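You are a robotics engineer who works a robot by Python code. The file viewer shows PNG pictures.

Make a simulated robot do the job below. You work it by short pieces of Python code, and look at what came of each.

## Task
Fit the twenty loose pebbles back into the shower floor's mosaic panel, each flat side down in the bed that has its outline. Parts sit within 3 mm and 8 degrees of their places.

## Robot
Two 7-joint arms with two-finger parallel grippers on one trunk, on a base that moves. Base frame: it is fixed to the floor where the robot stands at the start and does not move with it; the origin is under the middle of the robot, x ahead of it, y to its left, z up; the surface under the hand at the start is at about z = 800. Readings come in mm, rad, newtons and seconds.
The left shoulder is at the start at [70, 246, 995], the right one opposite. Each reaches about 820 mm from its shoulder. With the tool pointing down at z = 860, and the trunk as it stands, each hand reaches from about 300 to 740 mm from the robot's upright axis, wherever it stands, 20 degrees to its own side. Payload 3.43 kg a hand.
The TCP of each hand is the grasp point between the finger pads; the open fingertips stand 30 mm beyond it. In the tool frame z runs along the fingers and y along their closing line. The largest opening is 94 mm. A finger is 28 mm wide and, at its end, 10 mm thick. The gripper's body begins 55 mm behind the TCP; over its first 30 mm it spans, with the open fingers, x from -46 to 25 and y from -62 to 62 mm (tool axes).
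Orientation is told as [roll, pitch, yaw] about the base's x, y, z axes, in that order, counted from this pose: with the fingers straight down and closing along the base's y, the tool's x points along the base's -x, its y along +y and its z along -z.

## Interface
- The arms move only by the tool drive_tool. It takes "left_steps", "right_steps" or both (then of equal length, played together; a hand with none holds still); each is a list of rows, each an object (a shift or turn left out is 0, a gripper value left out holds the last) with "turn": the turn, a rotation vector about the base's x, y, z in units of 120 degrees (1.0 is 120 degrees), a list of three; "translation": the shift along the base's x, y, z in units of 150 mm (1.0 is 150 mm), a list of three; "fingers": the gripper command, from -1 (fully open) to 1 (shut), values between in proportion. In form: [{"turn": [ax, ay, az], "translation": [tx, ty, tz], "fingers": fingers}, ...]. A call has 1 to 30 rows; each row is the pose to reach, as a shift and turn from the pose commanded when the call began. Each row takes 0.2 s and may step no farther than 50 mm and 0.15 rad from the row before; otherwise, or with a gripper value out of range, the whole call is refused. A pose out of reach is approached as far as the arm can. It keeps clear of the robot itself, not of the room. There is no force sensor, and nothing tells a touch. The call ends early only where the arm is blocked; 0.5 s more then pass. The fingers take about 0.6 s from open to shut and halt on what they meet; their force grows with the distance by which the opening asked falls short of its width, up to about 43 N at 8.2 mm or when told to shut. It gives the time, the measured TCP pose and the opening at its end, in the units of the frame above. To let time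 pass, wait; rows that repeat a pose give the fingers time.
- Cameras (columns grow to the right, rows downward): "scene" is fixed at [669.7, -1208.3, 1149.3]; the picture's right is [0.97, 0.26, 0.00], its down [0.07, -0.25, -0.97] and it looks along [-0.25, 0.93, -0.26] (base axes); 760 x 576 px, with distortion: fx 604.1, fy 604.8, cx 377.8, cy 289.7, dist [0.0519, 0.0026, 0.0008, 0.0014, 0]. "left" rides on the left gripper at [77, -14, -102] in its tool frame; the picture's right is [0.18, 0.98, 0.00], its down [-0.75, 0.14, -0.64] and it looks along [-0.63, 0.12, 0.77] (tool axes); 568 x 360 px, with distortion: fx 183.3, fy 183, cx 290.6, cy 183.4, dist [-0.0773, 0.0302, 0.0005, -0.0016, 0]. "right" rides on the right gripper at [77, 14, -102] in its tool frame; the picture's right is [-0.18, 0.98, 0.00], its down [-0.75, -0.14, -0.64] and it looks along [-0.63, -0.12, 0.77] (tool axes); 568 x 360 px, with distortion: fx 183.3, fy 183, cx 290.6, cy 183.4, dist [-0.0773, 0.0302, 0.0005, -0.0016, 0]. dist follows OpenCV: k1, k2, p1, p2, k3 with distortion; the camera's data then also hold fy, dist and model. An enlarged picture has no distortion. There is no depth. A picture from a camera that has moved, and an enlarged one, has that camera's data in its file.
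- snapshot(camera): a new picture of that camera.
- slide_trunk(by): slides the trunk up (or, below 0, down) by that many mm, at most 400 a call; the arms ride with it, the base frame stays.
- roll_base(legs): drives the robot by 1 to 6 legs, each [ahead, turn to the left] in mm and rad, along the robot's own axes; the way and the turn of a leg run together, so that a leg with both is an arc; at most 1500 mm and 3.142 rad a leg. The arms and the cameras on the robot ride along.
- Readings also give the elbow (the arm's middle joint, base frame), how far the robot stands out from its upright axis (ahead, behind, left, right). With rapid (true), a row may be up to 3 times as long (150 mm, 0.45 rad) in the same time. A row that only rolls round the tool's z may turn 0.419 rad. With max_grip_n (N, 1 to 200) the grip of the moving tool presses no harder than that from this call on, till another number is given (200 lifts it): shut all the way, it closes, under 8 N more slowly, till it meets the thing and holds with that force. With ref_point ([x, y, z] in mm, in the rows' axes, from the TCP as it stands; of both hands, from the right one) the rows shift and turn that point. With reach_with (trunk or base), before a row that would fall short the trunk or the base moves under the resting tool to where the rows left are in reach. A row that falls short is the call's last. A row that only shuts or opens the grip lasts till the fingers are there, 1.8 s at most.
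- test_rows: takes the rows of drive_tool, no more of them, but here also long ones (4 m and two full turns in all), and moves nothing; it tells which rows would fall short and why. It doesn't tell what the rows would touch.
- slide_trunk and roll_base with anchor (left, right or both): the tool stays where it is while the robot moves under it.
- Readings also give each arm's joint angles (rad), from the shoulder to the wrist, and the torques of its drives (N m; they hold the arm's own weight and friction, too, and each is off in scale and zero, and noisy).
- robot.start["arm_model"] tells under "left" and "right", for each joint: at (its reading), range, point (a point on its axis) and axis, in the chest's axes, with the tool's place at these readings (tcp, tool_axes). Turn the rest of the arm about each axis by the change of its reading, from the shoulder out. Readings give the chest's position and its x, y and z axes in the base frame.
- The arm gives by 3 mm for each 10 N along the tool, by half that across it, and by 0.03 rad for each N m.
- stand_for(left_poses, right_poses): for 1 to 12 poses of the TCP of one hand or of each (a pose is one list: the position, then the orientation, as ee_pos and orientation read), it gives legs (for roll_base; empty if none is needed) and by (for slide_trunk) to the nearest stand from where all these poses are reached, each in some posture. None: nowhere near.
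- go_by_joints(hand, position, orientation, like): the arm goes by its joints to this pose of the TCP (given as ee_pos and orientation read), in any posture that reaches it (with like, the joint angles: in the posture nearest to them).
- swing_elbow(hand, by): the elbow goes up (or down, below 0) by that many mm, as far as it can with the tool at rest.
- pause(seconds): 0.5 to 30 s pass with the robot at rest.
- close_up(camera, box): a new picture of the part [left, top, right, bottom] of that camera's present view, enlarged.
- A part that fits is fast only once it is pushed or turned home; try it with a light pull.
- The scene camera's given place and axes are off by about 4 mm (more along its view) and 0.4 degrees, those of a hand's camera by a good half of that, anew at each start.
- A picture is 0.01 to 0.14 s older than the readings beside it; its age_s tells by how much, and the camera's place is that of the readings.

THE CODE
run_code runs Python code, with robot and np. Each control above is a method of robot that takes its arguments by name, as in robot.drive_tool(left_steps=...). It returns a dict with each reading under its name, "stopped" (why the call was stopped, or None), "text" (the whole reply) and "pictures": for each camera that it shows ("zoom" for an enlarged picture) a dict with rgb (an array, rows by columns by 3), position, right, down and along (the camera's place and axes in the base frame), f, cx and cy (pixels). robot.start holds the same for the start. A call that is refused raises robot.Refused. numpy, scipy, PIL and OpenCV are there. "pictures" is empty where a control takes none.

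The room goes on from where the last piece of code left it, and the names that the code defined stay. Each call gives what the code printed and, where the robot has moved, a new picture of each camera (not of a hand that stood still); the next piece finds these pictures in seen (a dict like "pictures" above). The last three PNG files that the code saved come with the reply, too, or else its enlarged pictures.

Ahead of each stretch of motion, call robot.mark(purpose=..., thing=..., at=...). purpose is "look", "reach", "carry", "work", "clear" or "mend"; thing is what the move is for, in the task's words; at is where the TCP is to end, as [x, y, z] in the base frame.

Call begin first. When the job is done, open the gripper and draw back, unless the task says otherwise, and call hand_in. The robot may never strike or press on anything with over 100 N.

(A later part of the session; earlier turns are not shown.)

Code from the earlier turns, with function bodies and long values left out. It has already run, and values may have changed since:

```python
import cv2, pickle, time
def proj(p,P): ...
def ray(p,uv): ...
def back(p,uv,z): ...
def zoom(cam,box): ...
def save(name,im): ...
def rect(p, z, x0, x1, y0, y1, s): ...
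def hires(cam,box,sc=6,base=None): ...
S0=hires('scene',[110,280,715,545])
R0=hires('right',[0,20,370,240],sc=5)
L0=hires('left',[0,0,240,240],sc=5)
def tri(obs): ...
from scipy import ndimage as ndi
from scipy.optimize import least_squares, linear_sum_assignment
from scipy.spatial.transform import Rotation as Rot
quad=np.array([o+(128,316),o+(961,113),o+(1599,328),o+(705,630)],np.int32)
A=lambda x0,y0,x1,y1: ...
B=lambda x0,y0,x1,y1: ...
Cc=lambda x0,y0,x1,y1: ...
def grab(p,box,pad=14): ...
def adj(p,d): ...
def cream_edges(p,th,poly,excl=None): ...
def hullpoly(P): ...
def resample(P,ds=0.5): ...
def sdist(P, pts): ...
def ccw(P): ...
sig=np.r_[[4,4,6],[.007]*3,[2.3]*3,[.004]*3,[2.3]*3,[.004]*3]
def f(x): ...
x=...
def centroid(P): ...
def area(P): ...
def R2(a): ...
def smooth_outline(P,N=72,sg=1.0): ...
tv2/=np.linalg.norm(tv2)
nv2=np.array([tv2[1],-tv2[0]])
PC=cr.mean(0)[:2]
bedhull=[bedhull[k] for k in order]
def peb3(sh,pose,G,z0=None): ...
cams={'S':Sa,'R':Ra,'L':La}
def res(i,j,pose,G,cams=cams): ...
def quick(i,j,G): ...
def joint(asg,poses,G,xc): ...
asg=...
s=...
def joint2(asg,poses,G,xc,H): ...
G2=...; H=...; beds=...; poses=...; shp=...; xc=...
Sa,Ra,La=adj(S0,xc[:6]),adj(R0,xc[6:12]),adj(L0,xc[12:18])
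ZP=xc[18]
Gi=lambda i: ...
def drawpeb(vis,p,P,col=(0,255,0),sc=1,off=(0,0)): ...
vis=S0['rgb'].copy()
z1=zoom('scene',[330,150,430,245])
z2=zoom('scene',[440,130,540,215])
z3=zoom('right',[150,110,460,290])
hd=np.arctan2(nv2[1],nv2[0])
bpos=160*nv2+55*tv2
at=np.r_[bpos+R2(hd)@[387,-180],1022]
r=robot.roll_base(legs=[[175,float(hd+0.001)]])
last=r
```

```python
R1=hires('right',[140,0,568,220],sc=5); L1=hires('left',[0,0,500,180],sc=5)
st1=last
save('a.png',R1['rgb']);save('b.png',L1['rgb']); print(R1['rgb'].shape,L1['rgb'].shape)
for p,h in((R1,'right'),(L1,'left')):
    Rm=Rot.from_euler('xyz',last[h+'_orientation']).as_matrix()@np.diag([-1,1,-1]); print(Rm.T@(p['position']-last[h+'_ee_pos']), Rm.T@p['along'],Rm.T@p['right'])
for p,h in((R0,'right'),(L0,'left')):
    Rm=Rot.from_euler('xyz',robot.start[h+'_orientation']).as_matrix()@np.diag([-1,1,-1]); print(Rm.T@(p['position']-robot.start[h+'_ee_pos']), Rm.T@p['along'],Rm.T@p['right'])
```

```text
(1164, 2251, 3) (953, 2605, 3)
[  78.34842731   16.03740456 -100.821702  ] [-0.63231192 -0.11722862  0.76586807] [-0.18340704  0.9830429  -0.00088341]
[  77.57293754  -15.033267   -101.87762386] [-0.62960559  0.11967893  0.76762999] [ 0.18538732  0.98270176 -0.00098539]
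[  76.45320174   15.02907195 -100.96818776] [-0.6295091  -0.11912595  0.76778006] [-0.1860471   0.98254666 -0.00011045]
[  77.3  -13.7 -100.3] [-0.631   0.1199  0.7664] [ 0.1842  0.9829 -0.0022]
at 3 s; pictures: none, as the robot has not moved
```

View /workdir/runs/start0/a.png

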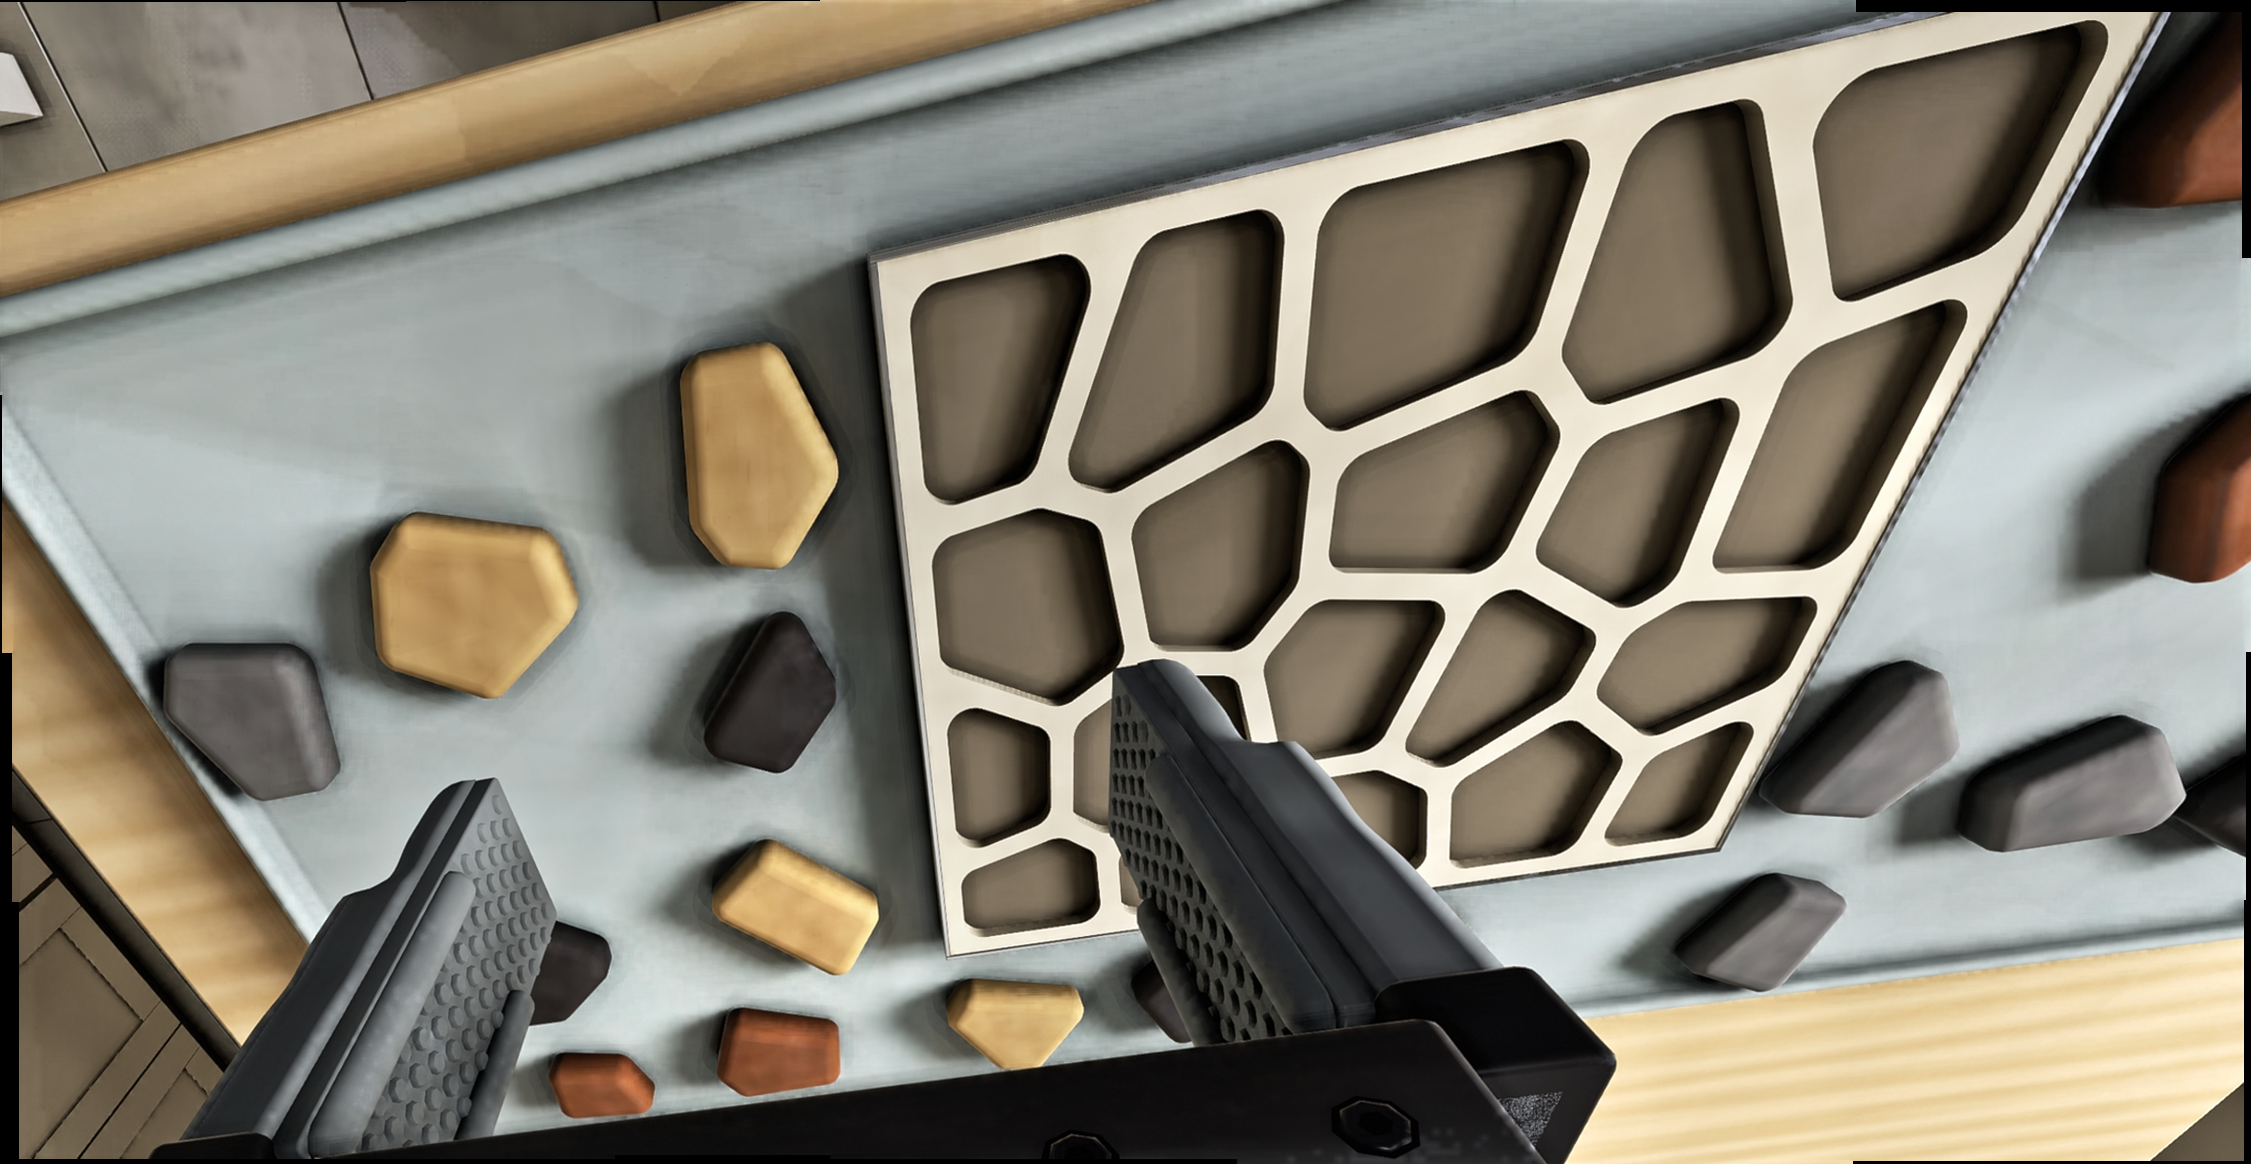

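View /workdir/runs/start0/b.png

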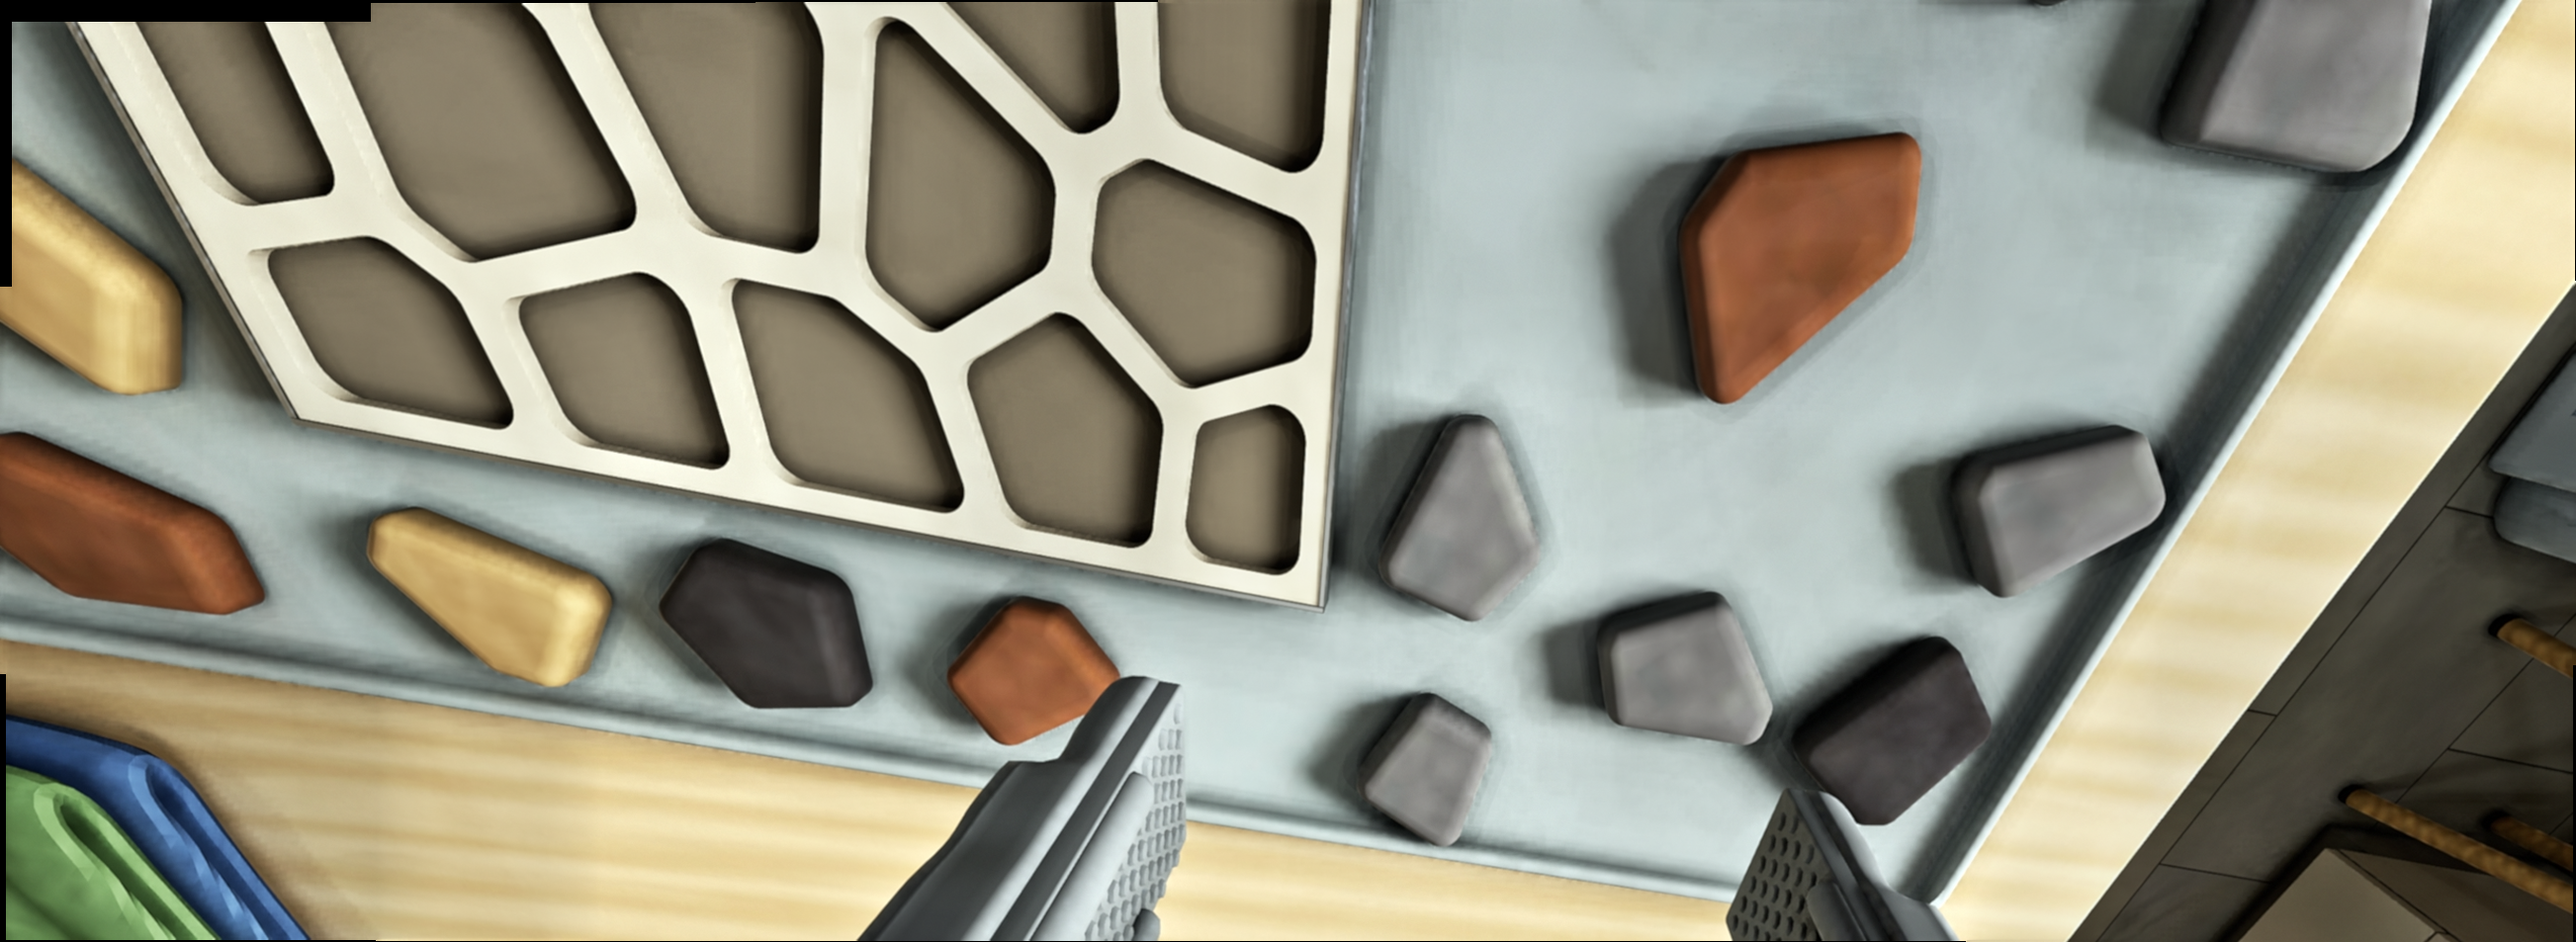

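```python
pickle.dump(dict(R1=R1,L1=L1,st1={k:v for k,v in st1.items() if k!='pictures'}),open('pics1.pkl','wb'))
def camR(p): 
    U,_,Vt=np.linalg.svd(np.stack([p['right'],p['down'],p['along']],1)); return U@Vt
def nomcam(h):
    s=1 if h=='left' else -1
    Rm=np.stack([[0.1848*s,0.9828,0],[-0.7533,0.1416*s,-0.6423],[-0.6312,0.1187*s,0.7665]],1); U,_,Vt=np.linalg.svd(Rm)
    return np.array([77.,-14*s,-101.5]),U@Vt
TOOLCAM={h:nomcam(h) for h in('left','right')}
def toolpic(p):
    t,Rm=TOOLCAM[p['cam']]; q=dict(p); q['position']=t; q['right'],q['down'],q['along']=Rm.T; return q
def boxpts(x,y,z): return np.array([[a,b,c] for a in x for b in y for c in z],float)
def handmask(p,w,m=1.5):
    q=toolpic(p); M=np.zeros(p['rgb'].shape[:2],np.uint8)
    bx=[boxpts((-46,25+m),(-64,64),(-70,-53)),boxpts((-46,27),(-45,45),(-100,-60))]
    for s in(1,-1):
        bx+=[boxpts((-14-m,14+m),(s*(w/2-m),s*(w/2+10+m)),(0,30+m)),boxpts((-15-m,15+m),(s*(w/2-m-1),s*(w/2+16+m)),(-55,7+m)),boxpts((-17-m,17+m),(s*(w/2-m),s*(w/2+21+m)),(-56,-38))]
    for b in bx:
        uv=proj(q,b); cv2.fillConvexPoly(M,hullpoly(np.clip(uv,-2e4,2e4)).astype(np.int32),1)
    return M
def prep(p,w=None):
    im=p['rgb']; M=(cv2.dilate((im.max(-1)==0).astype(np.uint8)&cv2.morphologyEx((im.max(-1)==0).astype(np.uint8),cv2.MORPH_OPEN,np.ones((2,2))),np.ones((3,3)))*0).astype(np.uint8)
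    z=(im.max(-1)==0); lab,n=ndi.label(z); edge=np.unique(np.r_[lab[0],lab[-1],lab[:,0],lab[:,-1]]); M|=np.isin(lab,edge[edge>0]).astype(np.uint8)
    M[:2]=1;M[-2:]=1;M[:,:2]=1;M[:,-2:]=1
    M=cv2.dilate(M,np.ones((9,9)))
    if w is not None: M|=handmask(p,w)
    p['mask']=M; p['lab']=cv2.GaussianBlur(cv2.cvtColor(im.astype(np.float32)/255,cv2.COLOR_RGB2Lab),(0,0),0.8); return p
def samp(img,pts,mode=cv2.INTER_LINEAR,bv=0):
    return cv2.remap(img,pts[...,0].astype(np.float32),pts[...,1].astype(np.float32),mode,borderValue=bv)
def findedge(p,uv,nr,half,kind,mask=None,sgp=None):
    ts=np.arange(-half-1.5,half+1.6,0.5); pts=uv[:,None]+ts[None,:,None]*nr[:,None]
    pr=samp(p['lab'],pts); mk=samp(p['mask'] if mask is None else mask,pts[:,np.abs(ts)<=min(half,5)+1],cv2.INTER_NEAREST,1).max(1)>0
    d=(pr[:,4:]-pr[:,:-4])/2; tt=ts[2:-2]
    gsc=d[...,0] if kind=='bed' else np.sqrt(d[...,0]**2+2*(d[...,1]**2+d[...,2]**2))
    pk=np.zeros(gsc.shape,bool); pk[:,1:-1]=(gsc[:,1:-1]>=gsc[:,:-2])&(gsc[:,1:-1]>gsc[:,2:])
    wgt=np.exp(-.5*(tt/(sgp or half))**2); k=np.argmax(np.where(pk,gsc*wgt,-1),1); k=np.clip(k,1,len(tt)-2); ii=np.arange(len(k))
    a,b,c=gsc[ii,k-1],gsc[ii,k],gsc[ii,k+1]; off=tt[k]+0.5*np.clip(0.5*(a-c)/np.minimum(a-2*b+c,-1e-6),-1,1)
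    return off,b,(~mk)&pk[ii,k]
for p,w in((S0,None),(R0,94),(L0,94),(R1,94),(L1,94)): prep(p,w)
NB=96
BO=[smooth_outline(b,NB,0.7) for b in beds]   # world outlines + normals
def bedobs(p,half,js=range(20),mask=None,BO_=None,z=None,minG=3):
    BO_=BO_ or BO; z=ZP if z is None else z
    Q=np.concatenate([BO_[j][0] for j in js]); N=np.concatenate([BO_[j][1] for j in js]); idx=np.concatenate([j*NB+np.arange(NB) for j in js])
    P=np.c_[Q,np.full(len(Q),z)]; uv=proj(p,P); T=np.c_[-N[:,1],N[:,0],0*N[:,0]]
    tg=proj(p,P+T*.1)-uv; tg/=np.linalg.norm(tg,axis=1)[:,None]+1e-12; nr=np.stack([tg[:,1],-tg[:,0]],1)
    dn=((proj(p,P+np.c_[N,0*N[:,0]]*.1)-uv)*nr).sum(1)*10; nr*=np.sign(dn)[:,None]; dn=np.abs(dn)
    h,w=p['rgb'].shape[:2]; ins=(uv[:,0]>0)&(uv[:,0]<w)&(uv[:,1]>0)&(uv[:,1]<h)
    off,gs,ok=findedge(p,np.where(ins[:,None],uv,0),nr,half,'bed',mask)
    vis=((p['position'][:2]-Q)*N).sum(1)<0; lit=(-N@tv2>0.35)
    ok&=ins&(gs>minG)
    if p['cam']!='scene': ok&=~(vis&lit)
    return dict(idx=idx[ok],P=P[ok],N=N[ok],nr=nr[ok],uv=(uv+off[:,None]*nr)[ok],ppm=dn[ok],off=off[ok])
def show(p,obs,name,sc=1):
    vis=p['rgb'].copy(); vis[p['mask']>0]=vis[p['mask']>0]//2+np.array([0,0,90],np.uint8)
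    for u in obs['uv']: cv2.circle(vis,tuple(np.round(u).astype(int)),2,(255,0,0),-1)
    for u in proj(p,obs['P']): cv2.circle(vis,tuple(np.round(u).astype(int)),1,(0,255,0),-1)
    save(name,cv2.resize(vis,None,fx=sc,fy=sc,interpolation=cv2.INTER_AREA))
r1=adj(R1,xc[6:12]); l1=adj(L1,xc[12:18])
show(r1,bedobs(r1,12),'a.png',.7); show(l1,bedobs(l1,12),'b.png',.7)
```

```text
at 3 s; pictures: a.png, b.png
```

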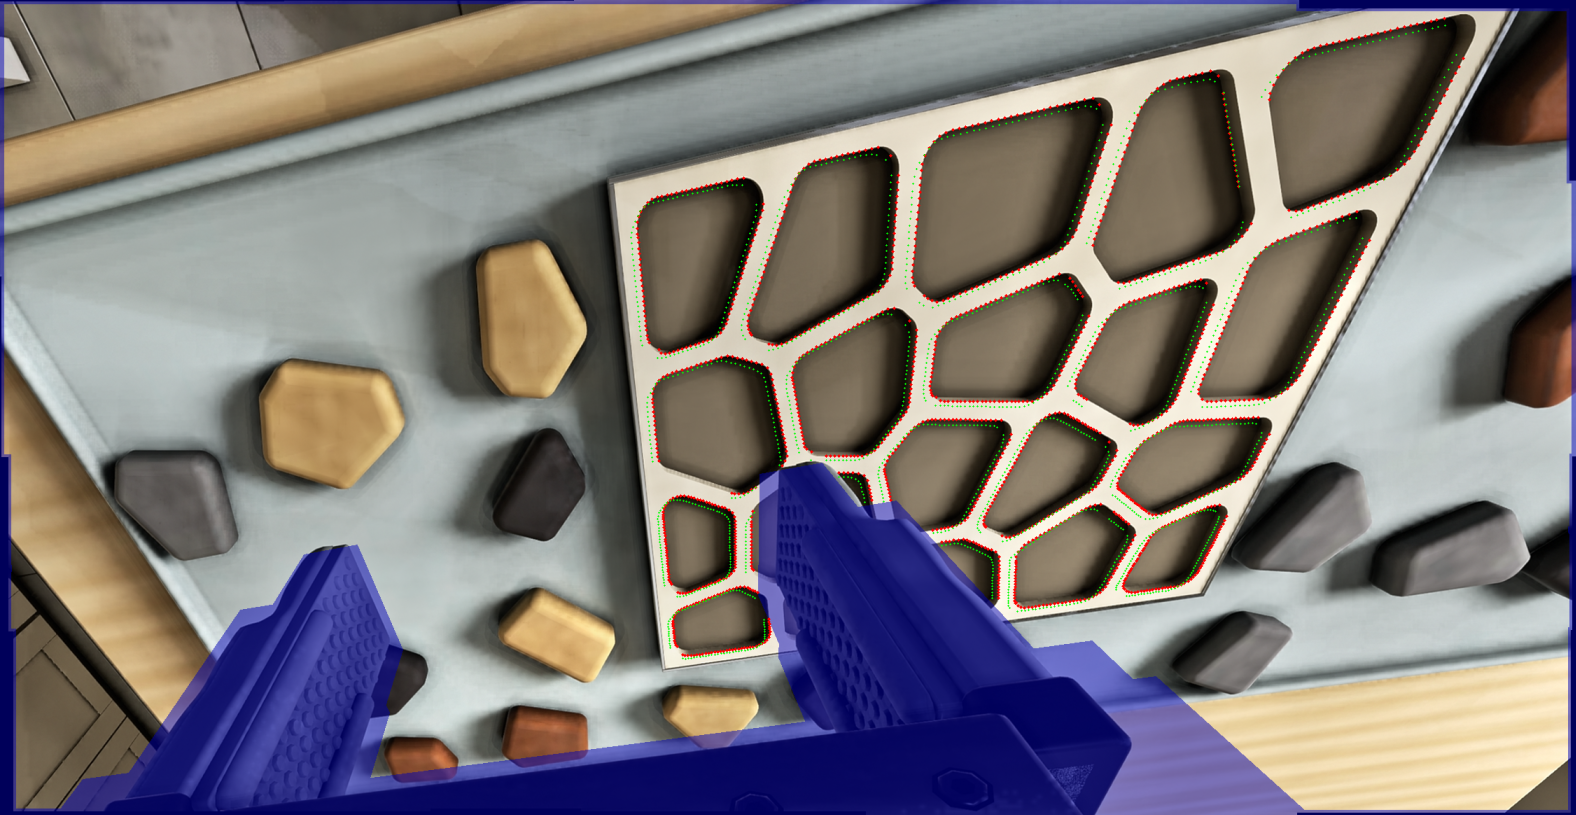

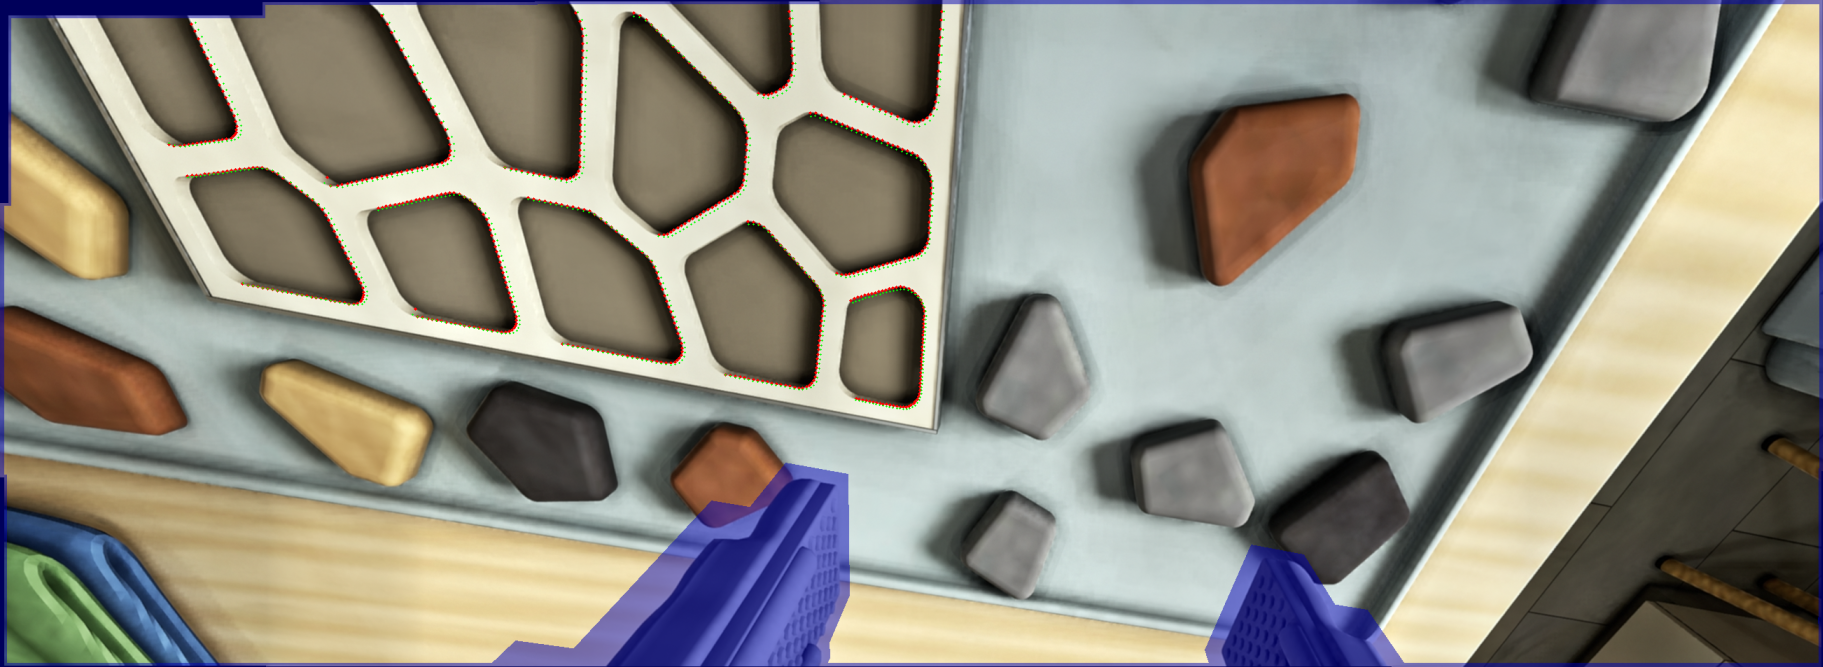

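```python
pics=[S0,R0,L0,R1,L1]
mount={'scene':xc[:6].copy(),'right':xc[6:12].copy(),'left':xc[12:18].copy()}
dpic=[np.zeros(6) for p in pics]
SG={'scene':np.r_[[3,3,6],[.005]*3],'right':np.r_[[1.5]*3,[.003]*3],'left':np.r_[[1.5]*3,[.003]*3]}; SP=np.r_[[.7]*3,[.0015]*3]
def cur(k): return adj(pics[k],mount[pics[k]['cam']]+dpic[k])
def pnp_step(p,ob,prior=None):
    def ff(d):
        return np.r_[((proj(adj(p,d),ob['P'])-ob['uv'])*ob['nr']).sum(1), d/np.r_[[3]*3,[.008]*3]]
    s=least_squares(ff,np.zeros(6),loss='soft_l1',f_scale=0.7,x_scale=SP); return s.x
for k in (1,2,3,4):
    for half in(14,8,4):
        p=cur(k); dpic[k]+=pnp_step(p,bedobs(p,half))
    print(k,dpic[k].round(4))
def bundle(half):
    global ZP,BO
    obs=[bedobs(cur(k),half) for k in range(len(pics))]
    idx=np.concatenate([o_['idx'] for o_ in obs]); w0=np.concatenate([1/np.hypot(0.06,0.5/o_['ppm']) for o_ in obs]); rw=np.ones(len(idx))
    def offs(v):
        m={'scene':v[:6],'right':v[6:12],'left':v[12:18]}; out=[]
        for k,o_ in enumerate(obs):
            d=m[pics[k]['cam']]+(v[19+6*(k-1):25+6*(k-1)] if k else 0)
            out.append(((back(adj(pics[k],d),o_['uv'],v[18])-o_['P'])[:,:2]*o_['N']).sum(1))
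        return np.concatenate(out)
    sg=np.r_[SG['scene'],SG['right'],SG['left'],1e3,np.tile(SP,len(pics)-1)]
    def ff(v):
        d=offs(v); w=w0*rw; mean=np.bincount(idx,d*w*w,20*NB)/np.maximum(np.bincount(idx,w*w,20*NB),1e-9)
        vv=v.copy(); vv[18]-=818
        return np.r_[(d-mean[idx])*w*0.3,vv/sg]
    v=np.r_[mount['scene'],mount['right'],mount['left'],ZP,np.concatenate(dpic[1:])]
    for it in range(4):
        v=least_squares(ff,v,x_scale=np.minimum(sg,2),max_nfev=6).x
        d=offs(v); w=w0*rw; W=np.bincount(idx,w*w,20*NB); mean=np.bincount(idx,d*w*w,20*NB)/np.maximum(W,1e-9)
        e=(d-mean[idx])*w0; rw=1/np.sqrt(1+(e/1.5)**2)
    mount.update(scene=v[:6],right=v[6:12],left=v[12:18]); ZP=v[18]
    for k in range(1,len(pics)): dpic[k]=v[19+6*(k-1):25+6*(k-1)]
    new=[]
    for j in range(20):
        m_,W_=mean[j*NB:(j+1)*NB],W[j*NB:(j+1)*NB]+1e-3
        sm=ndi.gaussian_filter1d(m_*W_,.7,mode='wrap')/ndi.gaussian_filter1d(W_,.7,mode='wrap')
        new.append(smooth_outline(BO[j][0]+BO[j][1]*sm[:,None],NB,0.3))
    BO=new; print('ZP',ZP.round(2),'med res mm',np.median(np.abs(d-mean[idx])).round(3),len(idx))
for half in(5,4,3): bundle(half)
print({k:v.round(4) for k,v in mount.items()}); print(np.round(dpic,4))
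vis=np.full((1000,1240,3),255,np.uint8)
def pl(P): P=np.asarray(P)[...,:2]-PC; return np.stack([620-4*(P@tv2),500-4*(P@nv2)],-1)
for j in range(20):
    cv2.polylines(vis,[(pl(BO[j][0])*16).astype(np.int32)],True,(0,0,0),1,cv2.LINE_AA,4); cv2.putText(vis,str(j),tuple(pl(centroid(BO[j][0])).astype(int)),0,.8,(255,0,0),2)
save('a.png',vis)
```

```text
1 [ 0.7654 -0.909   0.8492 -0.0022 -0.0013 -0.0001]
2 [ 1.9036  2.0661  0.2327  0.0044 -0.001   0.0004]
3 [-1.5031  0.9723  0.4143 -0.0024 -0.0035  0.0007]
4 [ 0.1622  1.3371  1.6751  0.0029 -0.0006  0.003 ]
ZP 820.66 med res mm 0.029 5250
ZP 820.66 med res mm 0.029 5250
ZP 820.66 med res mm 0.028 5244
{'scene': array([-0.7899, -0.5768, 13.7358,  0.0042, -0.0006,  0.0019]), 'right': array([-0.0709,  2.4071,  1.4153,  0.0002, -0.0007, -0.0008]), 'left': array([ 0.511 , -0.2669,  0.2659,  0.0011,  0.0027,  0.0023])}
[[ 0.      0.      0.      0.      0.      0.    ]
 [ 0.7877 -0.2863  0.1395  0.0002  0.0006 -0.0002]
 [-0.224   0.1524 -0.1124  0.0003  0.0001 -0.0006]
 [-0.8032  0.8105  0.1687 -0.0001 -0.0008  0.    ]
 [ 0.3352 -0.2105  0.1703  0.      0.0005  0.0012]]
at 3 s; pictures: a.png
```

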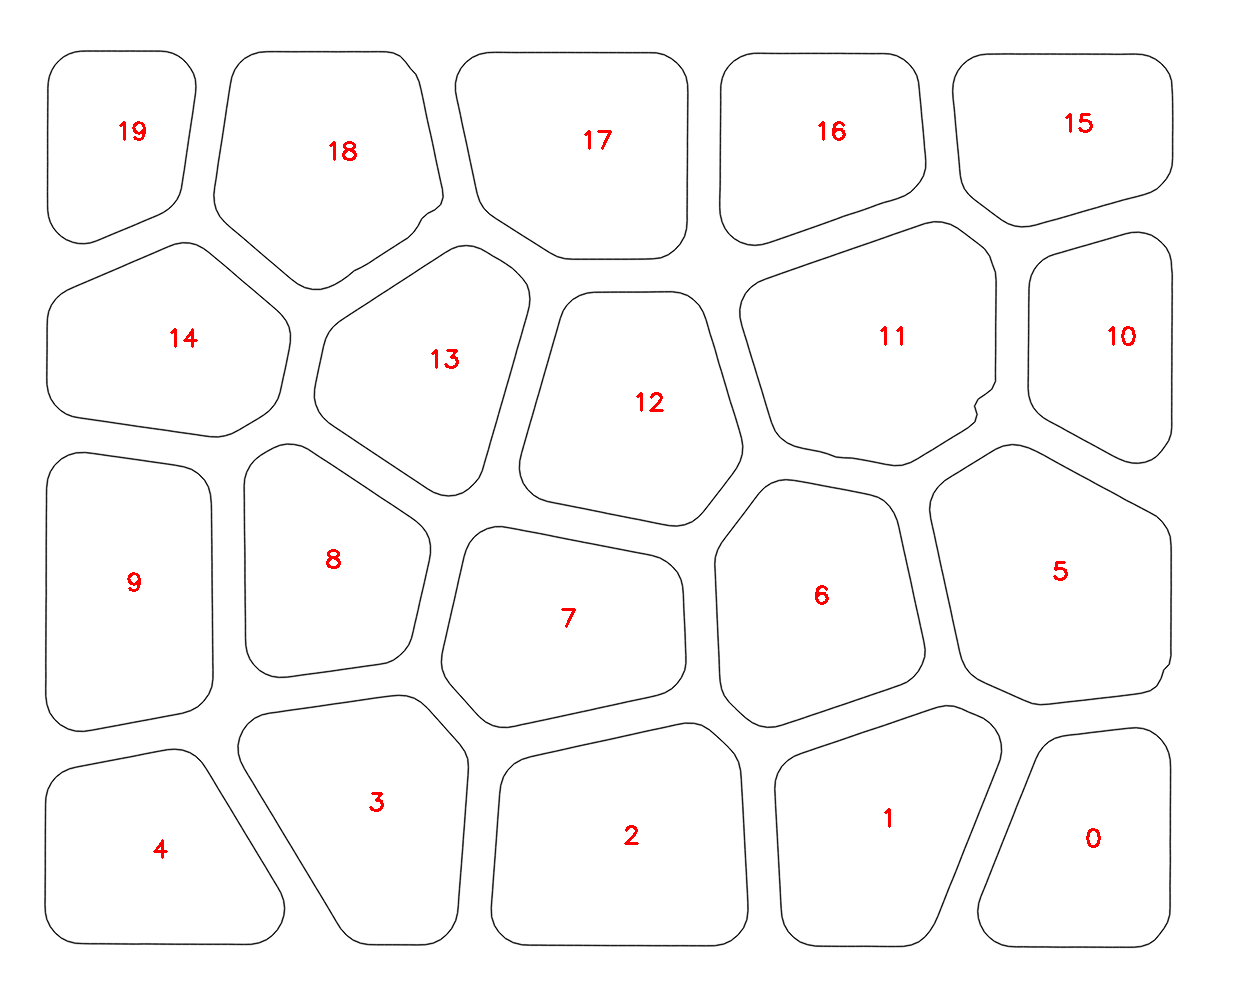

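```python
def pdist(V,pts):
    a=V[None]; e=(np.roll(V,-1,0)-V)[None]; d=pts[:,None]-a
    t=np.clip((d*e).sum(-1)/np.maximum((e*e).sum(-1),1e-12),0,1); dd=np.linalg.norm(d-t[...,None]*e,axis=-1).min(1)
    ins=((e[...,0]*d[...,1]-e[...,1]*d[...,0])>=0).all(1); return np.where(ins,-dd,dd)
def roundpoly(V,r,N=NB):
    e=np.roll(V,-1,0)-V; an=np.arctan2(-e[:,0],e[:,1]); pts=[];nn=[]
    for i in range(len(V)):
        a0=an[i-1]; da=(an[i]-a0)%(2*np.pi)
        if da>np.pi: da-=2*np.pi
        for a in a0+np.linspace(0,da,24): pts.append(V[i]+r*np.array([np.cos(a),np.sin(a)])); nn.append([np.cos(a),np.sin(a)])
    pts=np.array(pts+pts[:1]); nn=np.array(nn+nn[:1]); s=np.r_[0,np.cumsum(np.linalg.norm(np.diff(pts,axis=0),axis=1)+1e-9)]
    t=np.linspace(0,s[-1],N,endpoint=False); Q=np.stack([np.interp(t,s,pts[:,k]) for k in(0,1)],1); Nn=np.stack([np.interp(t,s,nn[:,k]) for k in(0,1)],1)
    return Q,Nn/np.linalg.norm(Nn,axis=1)[:,None]
obsall=[bedobs(cur(k),5) for k in range(5)]
PV=[];PR=[]
for j in range(20):
    pts=np.concatenate([back(cur(k),o_['uv'][o_['idx']//NB==j],ZP)[:,:2] for k,o_ in enumerate(obsall)])
    Hh=resample(hullpoly(BO[j][0]),0.2); c=centroid(Hh); m=np.zeros((1000,1000),np.uint8); cv2.fillPoly(m,[np.round((Hh-c)*10+500).astype(np.int32)],1)
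    inn=(ndi.distance_transform_edt(m)>83).astype(np.uint8); ct=cv2.findContours(inn,cv2.RETR_EXTERNAL,cv2.CHAIN_APPROX_NONE)[0][0]
    V=ccw((cv2.approxPolyDP(ct,6,True)[:,0]-500)/10+c)
    def ff(v): return pdist(v[:-1].reshape(-1,2),pts)-v[-1]
    while True:
        s=least_squares(ff,np.r_[V.ravel(),8.3],loss='cauchy',f_scale=0.1); V=s.x[:-1].reshape(-1,2)
        e=np.roll(V,-1,0)-V; an=np.arctan2(e[:,1],e[:,0]); turn=(an-np.roll(an,1)+np.pi)%(2*np.pi)-np.pi
        if turn.min()<np.radians(9): V=np.delete(V,np.argmin(turn),0)
        else: break
    PV.append(V);PR.append(s.x[-1]); print(j,len(V),s.x[-1].round(2),np.median(abs(s.fun)).round(3),np.percentile(abs(s.fun),90).round(2),np.linalg.norm(e,axis=1).round(1),np.degrees(turn).round())
BOold=BO; BO=[roundpoly(V,r) for V,r in zip(PV,PR)]
for j in range(20): cv2.polylines(vis,[(pl(BO[j][0])*16).astype(np.int32)],True,(0,0,255),1,cv2.LINE_AA,4)
save('a.png',vis)
# bed depth: overlay floors at several depths in scene view
p=cur(0); v2=cv2.resize(S0['rgb'][560:720,1650:1960],None,fx=5,fy=5,interpolation=cv2.INTER_CUBIC)
for dz,col in((0,(255,0,0)),(6,(0,255,0)),(7,(0,255,255)),(8,(255,255,0))):
    uv=(proj(p,np.c_[BO[15][0],np.full(NB,ZP-dz)])-(1650,560)+.5)*5-.5
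    for u in uv: cv2.circle(v2,tuple(np.round(u).astype(int)),1,col,-1)
save('b.png',np.clip(255*(v2/255.)**.7,0,255))
```

```text
0 4 8.89 0.025 0.08 [37.8 30.3 37.1 16.5] [ 62. 112.  90.  97.]
1 5 8.83 0.026 0.08 [36.3 30.8 21.3 43.5  5.2] [43. 74. 87. 68. 87.]
2 5 8.78 0.029 0.09 [39.3 29.7 46.8 34.1  6. ] [56. 73. 94. 93. 43.]
3 6 8.8 0.034 0.12 [12.3  0.3 32.  47.  13.1 35.6] [ 46.  15.  41. 113.  59.  86.]
4 5 8.8 0.03 0.11 [23.9 26.6 42.2  0.2 36.3] [70. 79. 90. 62. 59.]
5 7 8.84 0.036 0.11 [28.  34.7 14.3 35.6 12.7 23.6  0.3] [10. 62. 60. 71. 54. 31. 73.]
6 6 8.82 0.024 0.08 [15.3 28.8  5.  31.7 31.3 19.4] [64. 40. 45. 62. 84. 67.]
7 5 8.97 0.032 0.09 [25.2 10.4 37.1 17.2 37.6] [88. 55. 60. 80. 76.]
8 5 8.95 0.031 0.11 [39.1 24.1 20.1 31.7  2.7] [60. 97. 69. 69. 64.]
9 4 8.92 0.04 0.13 [52.  24.4 44.2 23.6] [ 98. 101.  80.  81.]
10 5 8.78 0.034 0.12 [25.2 20.7  0.4 40.  19. ] [ 74.  62.  92.  27. 106.]
11 8 8.72 0.027 0.09 [ 0.3 42.8 26.3 23.2 15.9  6.  25.3  7.4] [34. 22. 88. 62. 43. 33. 25. 53.]
12 5 8.78 0.028 0.08 [36.3 30.8 13.6 31.6 19.3] [74. 95. 64. 54. 73.]
13 5 8.77 0.032 0.1 [32.2 11.1 29.9 42.1  8.5] [ 66.  45.  68. 108.  73.]
14 6 8.79 0.03 0.12 [27.9 15.2 34.   8.5 11.9 23.3] [64. 67. 82. 39. 47. 62.]
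15 5 8.9 0.039 0.12 [20.5  8.6 29.5 17.4 37.3] [95. 48. 52. 74. 90.]
16 4 8.77 0.034 0.09 [30.5 35.9 18.8 32.1] [ 90. 109.  76.  85.]
17 5 8.79 0.025 0.07 [25.4 17.3 20.4 34.  40.6] [102.  46.  33.  89.  90.]
18 6 8.74 0.027 0.12 [27.9 22.3 27.2 27.2  0.8 29.7] [81. 58. 73. 69. 10. 68.]
19 4 8.8 0.029 0.11 [30.6 17.4 24.1 19.5] [ 90. 113.  59.  98.]
at 3 s; pictures: a.png, b.png
```

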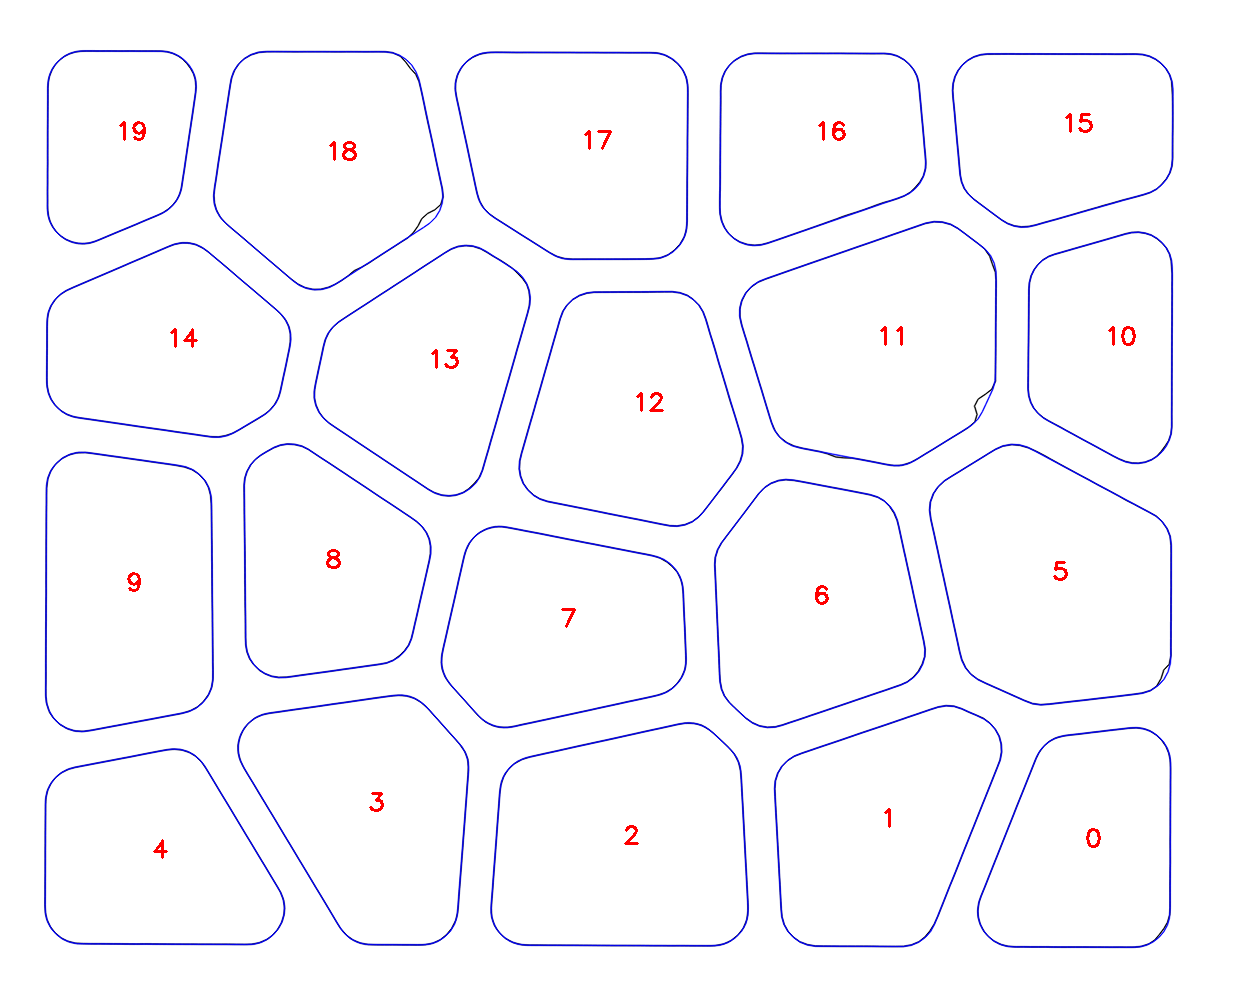

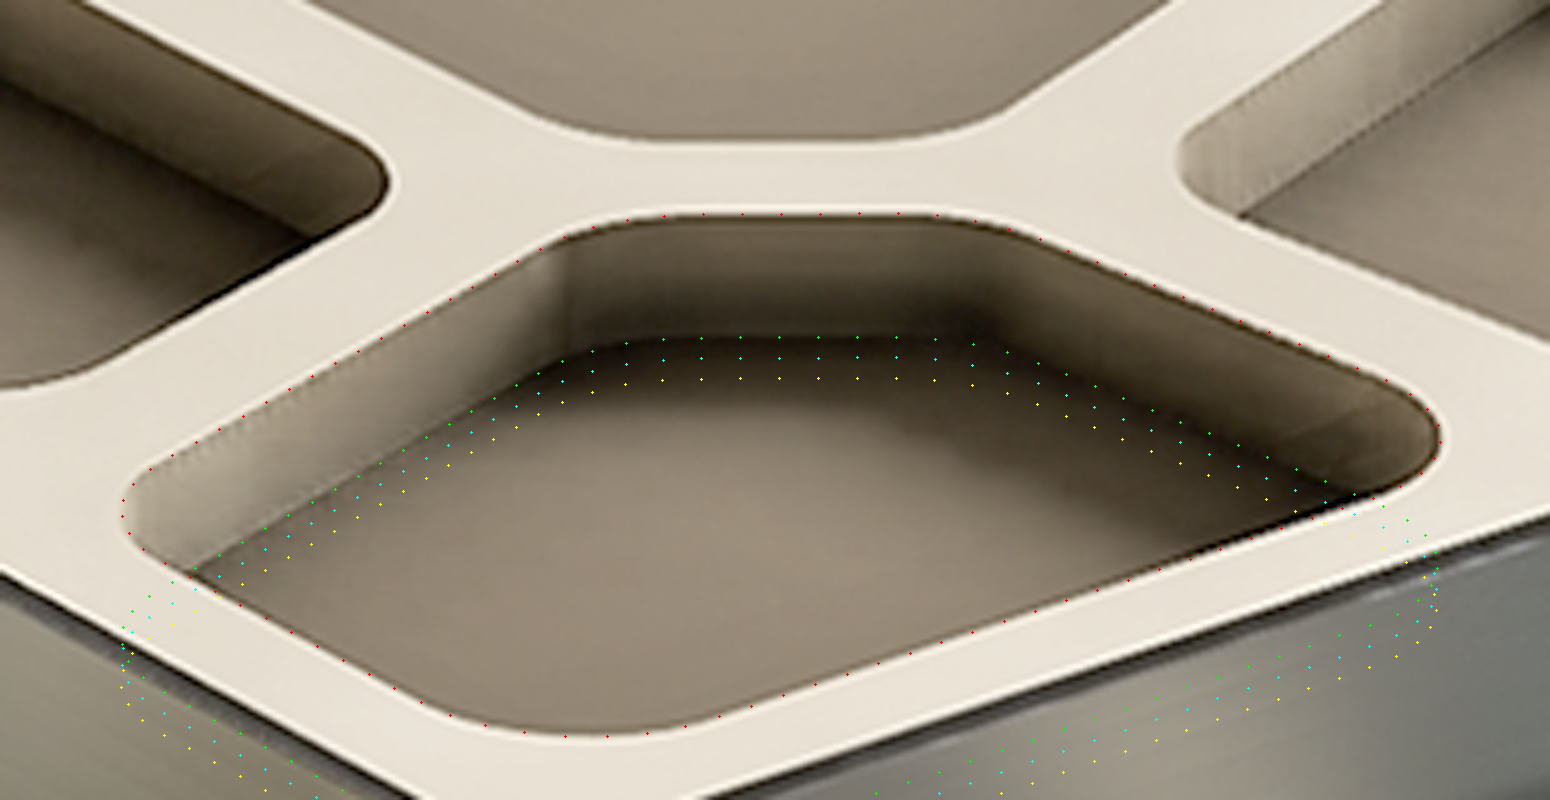

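```python
PV[11]=PV[11]; BC=np.array([centroid(b[0]) for b in BO]); SH=[(b[0]-c,b[1]) for b,c in zip(BO,BC)]
PG=dict(c=1.1,h1=11.,h2=14.,k=2.0,z0=ZP-13.5,sc=1.0)
def peb3(j,pose,g=None,z0=None,tilt=None):
    g=g or PG; Q,N=SH[j]; z0=g['z0'] if z0 is None else z0
    a=Q-g['c']*N; b=(a-g['k']*N)*g['sc']; n=len(Q)
    P=np.vstack([np.c_[a,np.zeros(n)],np.c_[a,np.full(n,g['h1'])],np.c_[b,np.full(n,g['h2'])]])
    P[:,:2]=P[:,:2]@R2(pose[2]).T
    if tilt is not None: P=P@Rot.from_rotvec([tilt[0],tilt[1],0]).as_matrix().T
    return P+[pose[0],pose[1],z0]
def silpts(p,P,n=100):
    Hh=hullpoly(proj(p,P)); L=np.linalg.norm(np.roll(Hh,-1,0)-Hh,axis=1).sum(); uv=resample(Hh,L/n*0.9999)
    e=np.roll(Hh,-1,0)-Hh; nn=np.stack([e[:,1],-e[:,0]],1); nn/=np.linalg.norm(nn,axis=1)[:,None]+1e-12
    k=np.argmax(uv@nn.T-(Hh*nn).sum(1),1); return uv,nn[k]
def pebobs(p,P,half,mask=None,n=100,minG=2.0):
    if ((P-p['position'])@p['along']).min()<20: return None
    h,w=p['rgb'].shape[:2]; u=proj(p,P)
    if u[:,0].max()<0 or u[:,0].min()>w or u[:,1].max()<0 or u[:,1].min()>h: return None
    uv,nr=silpts(p,P,n); off,gs,ok=findedge(p,uv,nr,half,'peb',mask); ok&=gs>minG
    if ok.sum()<8: return None
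    return dict(uv=(uv+off[:,None]*nr)[ok],nr=nr[ok],gs=gs[ok],off=off[ok],mm=((P.mean(0)-p['position'])@p['along'])/p['f'])
def pebres(p,P,ob): return (proj(p,P)@ob['nr'].T).max(0)-(ob['uv']*ob['nr']).sum(1)
cr=back(cur(0),quad.astype(float),ZP); PC=cr.mean(0)[:2]; tv2=(cr[1]-cr[0]+cr[2]-cr[3])[:2]; tv2/=np.linalg.norm(tv2); nv2=np.array([tv2[1],-tv2[0]])
PANEL=np.array([PC+a*149.3*tv2+b*120.3*nv2 for a,b in((-1,-1),(1,-1),(1,1),(-1,1))]); print(cr,(cr[:,:2]-PC)@tv2,(cr[:,:2]-PC)@nv2)
PANEL3=np.vstack([np.c_[PANEL,np.full(4,ZP)],np.c_[PANEL,np.full(4,ZP-14)]])
def occl(p,P,others,panel=True):
    M=p['mask'].copy(); d0=np.linalg.norm(P.mean(0)[:2]-p['position'][:2])
    for Q in others:
        if np.linalg.norm(Q.mean(0)[:2]-p['position'][:2])<d0 and np.linalg.norm(Q.mean(0)-P.mean(0))<150 and ((Q-p['position'])@p['along']).min()>20:
            cv2.fillConvexPoly(M,np.clip(hullpoly(proj(p,Q)),-2e4,2e4).astype(np.int32),1)
    if panel and p['cam']=='scene' and (P.mean(0)[:2]-PC)@tv2>150 and (P.mean(0)[:2]-PC)@nv2<125: cv2.fillConvexPoly(M,hullpoly(proj(p,PANEL3)).astype(np.int32),1)
    return M
# carry the earlier poses over to the new camera solution
Sn=cur(0); pose={i:np.r_[back(Sn,proj(Sa,np.r_[poses[i][:2],G2[3]]),PG['z0'])[:2],poses[i][2]] for i in range(20)}
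CP=[cur(k) for k in range(5)]
def getobs(i,half,j=None,ps=None,views=None):
    P=peb3(asg[i] if j is None else j,pose[i] if ps is None else ps); oth=[peb3(asg[m],pose[m]) for m in range(20) if m!=i]; out=[]
    for p in (views or CP):
        ob=pebobs(p,P,half,occl(p,P,oth))
        if ob: out.append((p,ob))
    return out
def fitpose(j,ps,obs):
    s=least_squares(lambda q:np.concatenate([pebres(p,peb3(j,q),ob)*ob['mm'] for p,ob in obs]),ps,loss='cauchy',f_scale=0.3,x_scale=[1,1,.04]); return s.x,s.fun
for half in(10,6):
    OB={}
    for i in range(20):
        OB[i]=getobs(i,half); pose[i],_=fitpose(asg[i],pose[i],OB[i])
keys=['c','h1','h2','k','z0','sc']
for half in(6,4,4):
    OB={i:getobs(i,half) for i in range(20)}
    def ff(v):
        g=dict(zip(keys,v)); return np.concatenate([pebres(p,peb3(asg[i],pose[i],g),ob)*ob['mm'] for i in range(20) for p,ob in OB[i]])
    for it in range(3):
        PG=dict(zip(keys,least_squares(ff,[PG[k] for k in keys],loss='cauchy',f_scale=0.3,x_scale=[.3,1,1,1,.5,.03]).x)); RS={}
        for i in range(20): pose[i],RS[i]=fitpose(asg[i],pose[i],OB[i])
    print({k:round(v,2) for k,v in PG.items()})
for i in range(20): print(i,asg[i],pose[i].round(2),len(RS[i]),np.median(abs(RS[i])).round(2),np.mean(abs(RS[i])<.4).round(2))
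for k,nm,sc in((3,'a',.8),(4,'b',.7)):
    vis=CP[k]['rgb'].copy()
    for i in range(20):
        P=peb3(asg[i],pose[i])
        if ((P-CP[k]['position'])@CP[k]['along']).min()>20: drawpeb(vis,CP[k],P)
    save(nm+'.png',cv2.resize(vis,None,fx=sc,fy=sc,interpolation=cv2.INTER_AREA))
```

```text
[[ 330.36275234 -371.54880723  820.65912208]
 [ 510.97335169 -139.70079983  820.65912208]
 [ 697.19097391 -284.09971897  820.65912208]
 [ 515.71135236 -516.84400141  820.65912208]] [-146.92613633  146.96786261  147.54670573 -147.588432  ] [-117.75436122 -117.82159778  117.82159778  117.75436122]
{'c': np.float64(1.07), 'h1': np.float64(11.09), 'h2': np.float64(14.06), 'k': np.float64(3.0), 'z0': np.float64(807.45), 'sc': np.float64(1.04)}
{'c': np.float64(1.03), 'h1': np.float64(10.85), 'h2': np.float64(13.59), 'k': np.float64(2.48), 'z0': np.float64(807.75), 'sc': np.float64(1.03)}
{'c': np.float64(1.03), 'h1': np.float64(10.89), 'h2': np.float64(13.52), 'k': np.float64(2.44), 'z0': np.float64(807.83), 'sc': np.float64(1.03)}
0 12 [ 254.08 -612.8     0.  ] 192 0.11 0.92
1 5 [ 291.77 -526.03    1.04] 279 0.08 0.99
2 14 [ 335.36 -431.4     1.52] 271 0.1 0.97
3 10 [ 388.44 -485.42    5.55] 273 0.11 0.97
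4 9 [ 455.28 -547.11    3.95] 340 0.15 0.94
5 6 [ 391.57 -647.93    5.35] 212 0.12 0.92
6 7 [ 503.23 -617.91    2.97] 314 0.13 0.92
7 19 [ 452.69 -693.31    4.63] 239 0.11 0.97
8 13 [ 571.55 -529.82    4.71] 325 0.09 0.92
9 18 [ 620.46 -459.13    1.57] 171 0.18 0.81
10 15 [ 672.76 -391.93    0.58] 140 0.11 0.98
11 11 [ 565.78 -115.24    5.84] 272 0.12 0.91
12 17 [633.25 -36.42   2.54] 166 0.12 0.8
13 4 [699.13   2.27   3.22] 150 0.25 0.79
14 3 [ 680.52 -123.      5.06] 295 0.14 0.86
15 0 [781.62 -64.75   2.34] 160 0.21 0.69
16 2 [ 839.87 -125.86    0.94] 134 0.23 0.73
17 1 [ 780.34 -186.49    1.96] 324 0.14 0.82
18 8 [ 701.33 -233.79    2.76] 327 0.12 0.86
19 16 [ 771.42 -286.12    4.23] 334 0.14 0.79
at 3 s; pictures: a.png, b.png
```

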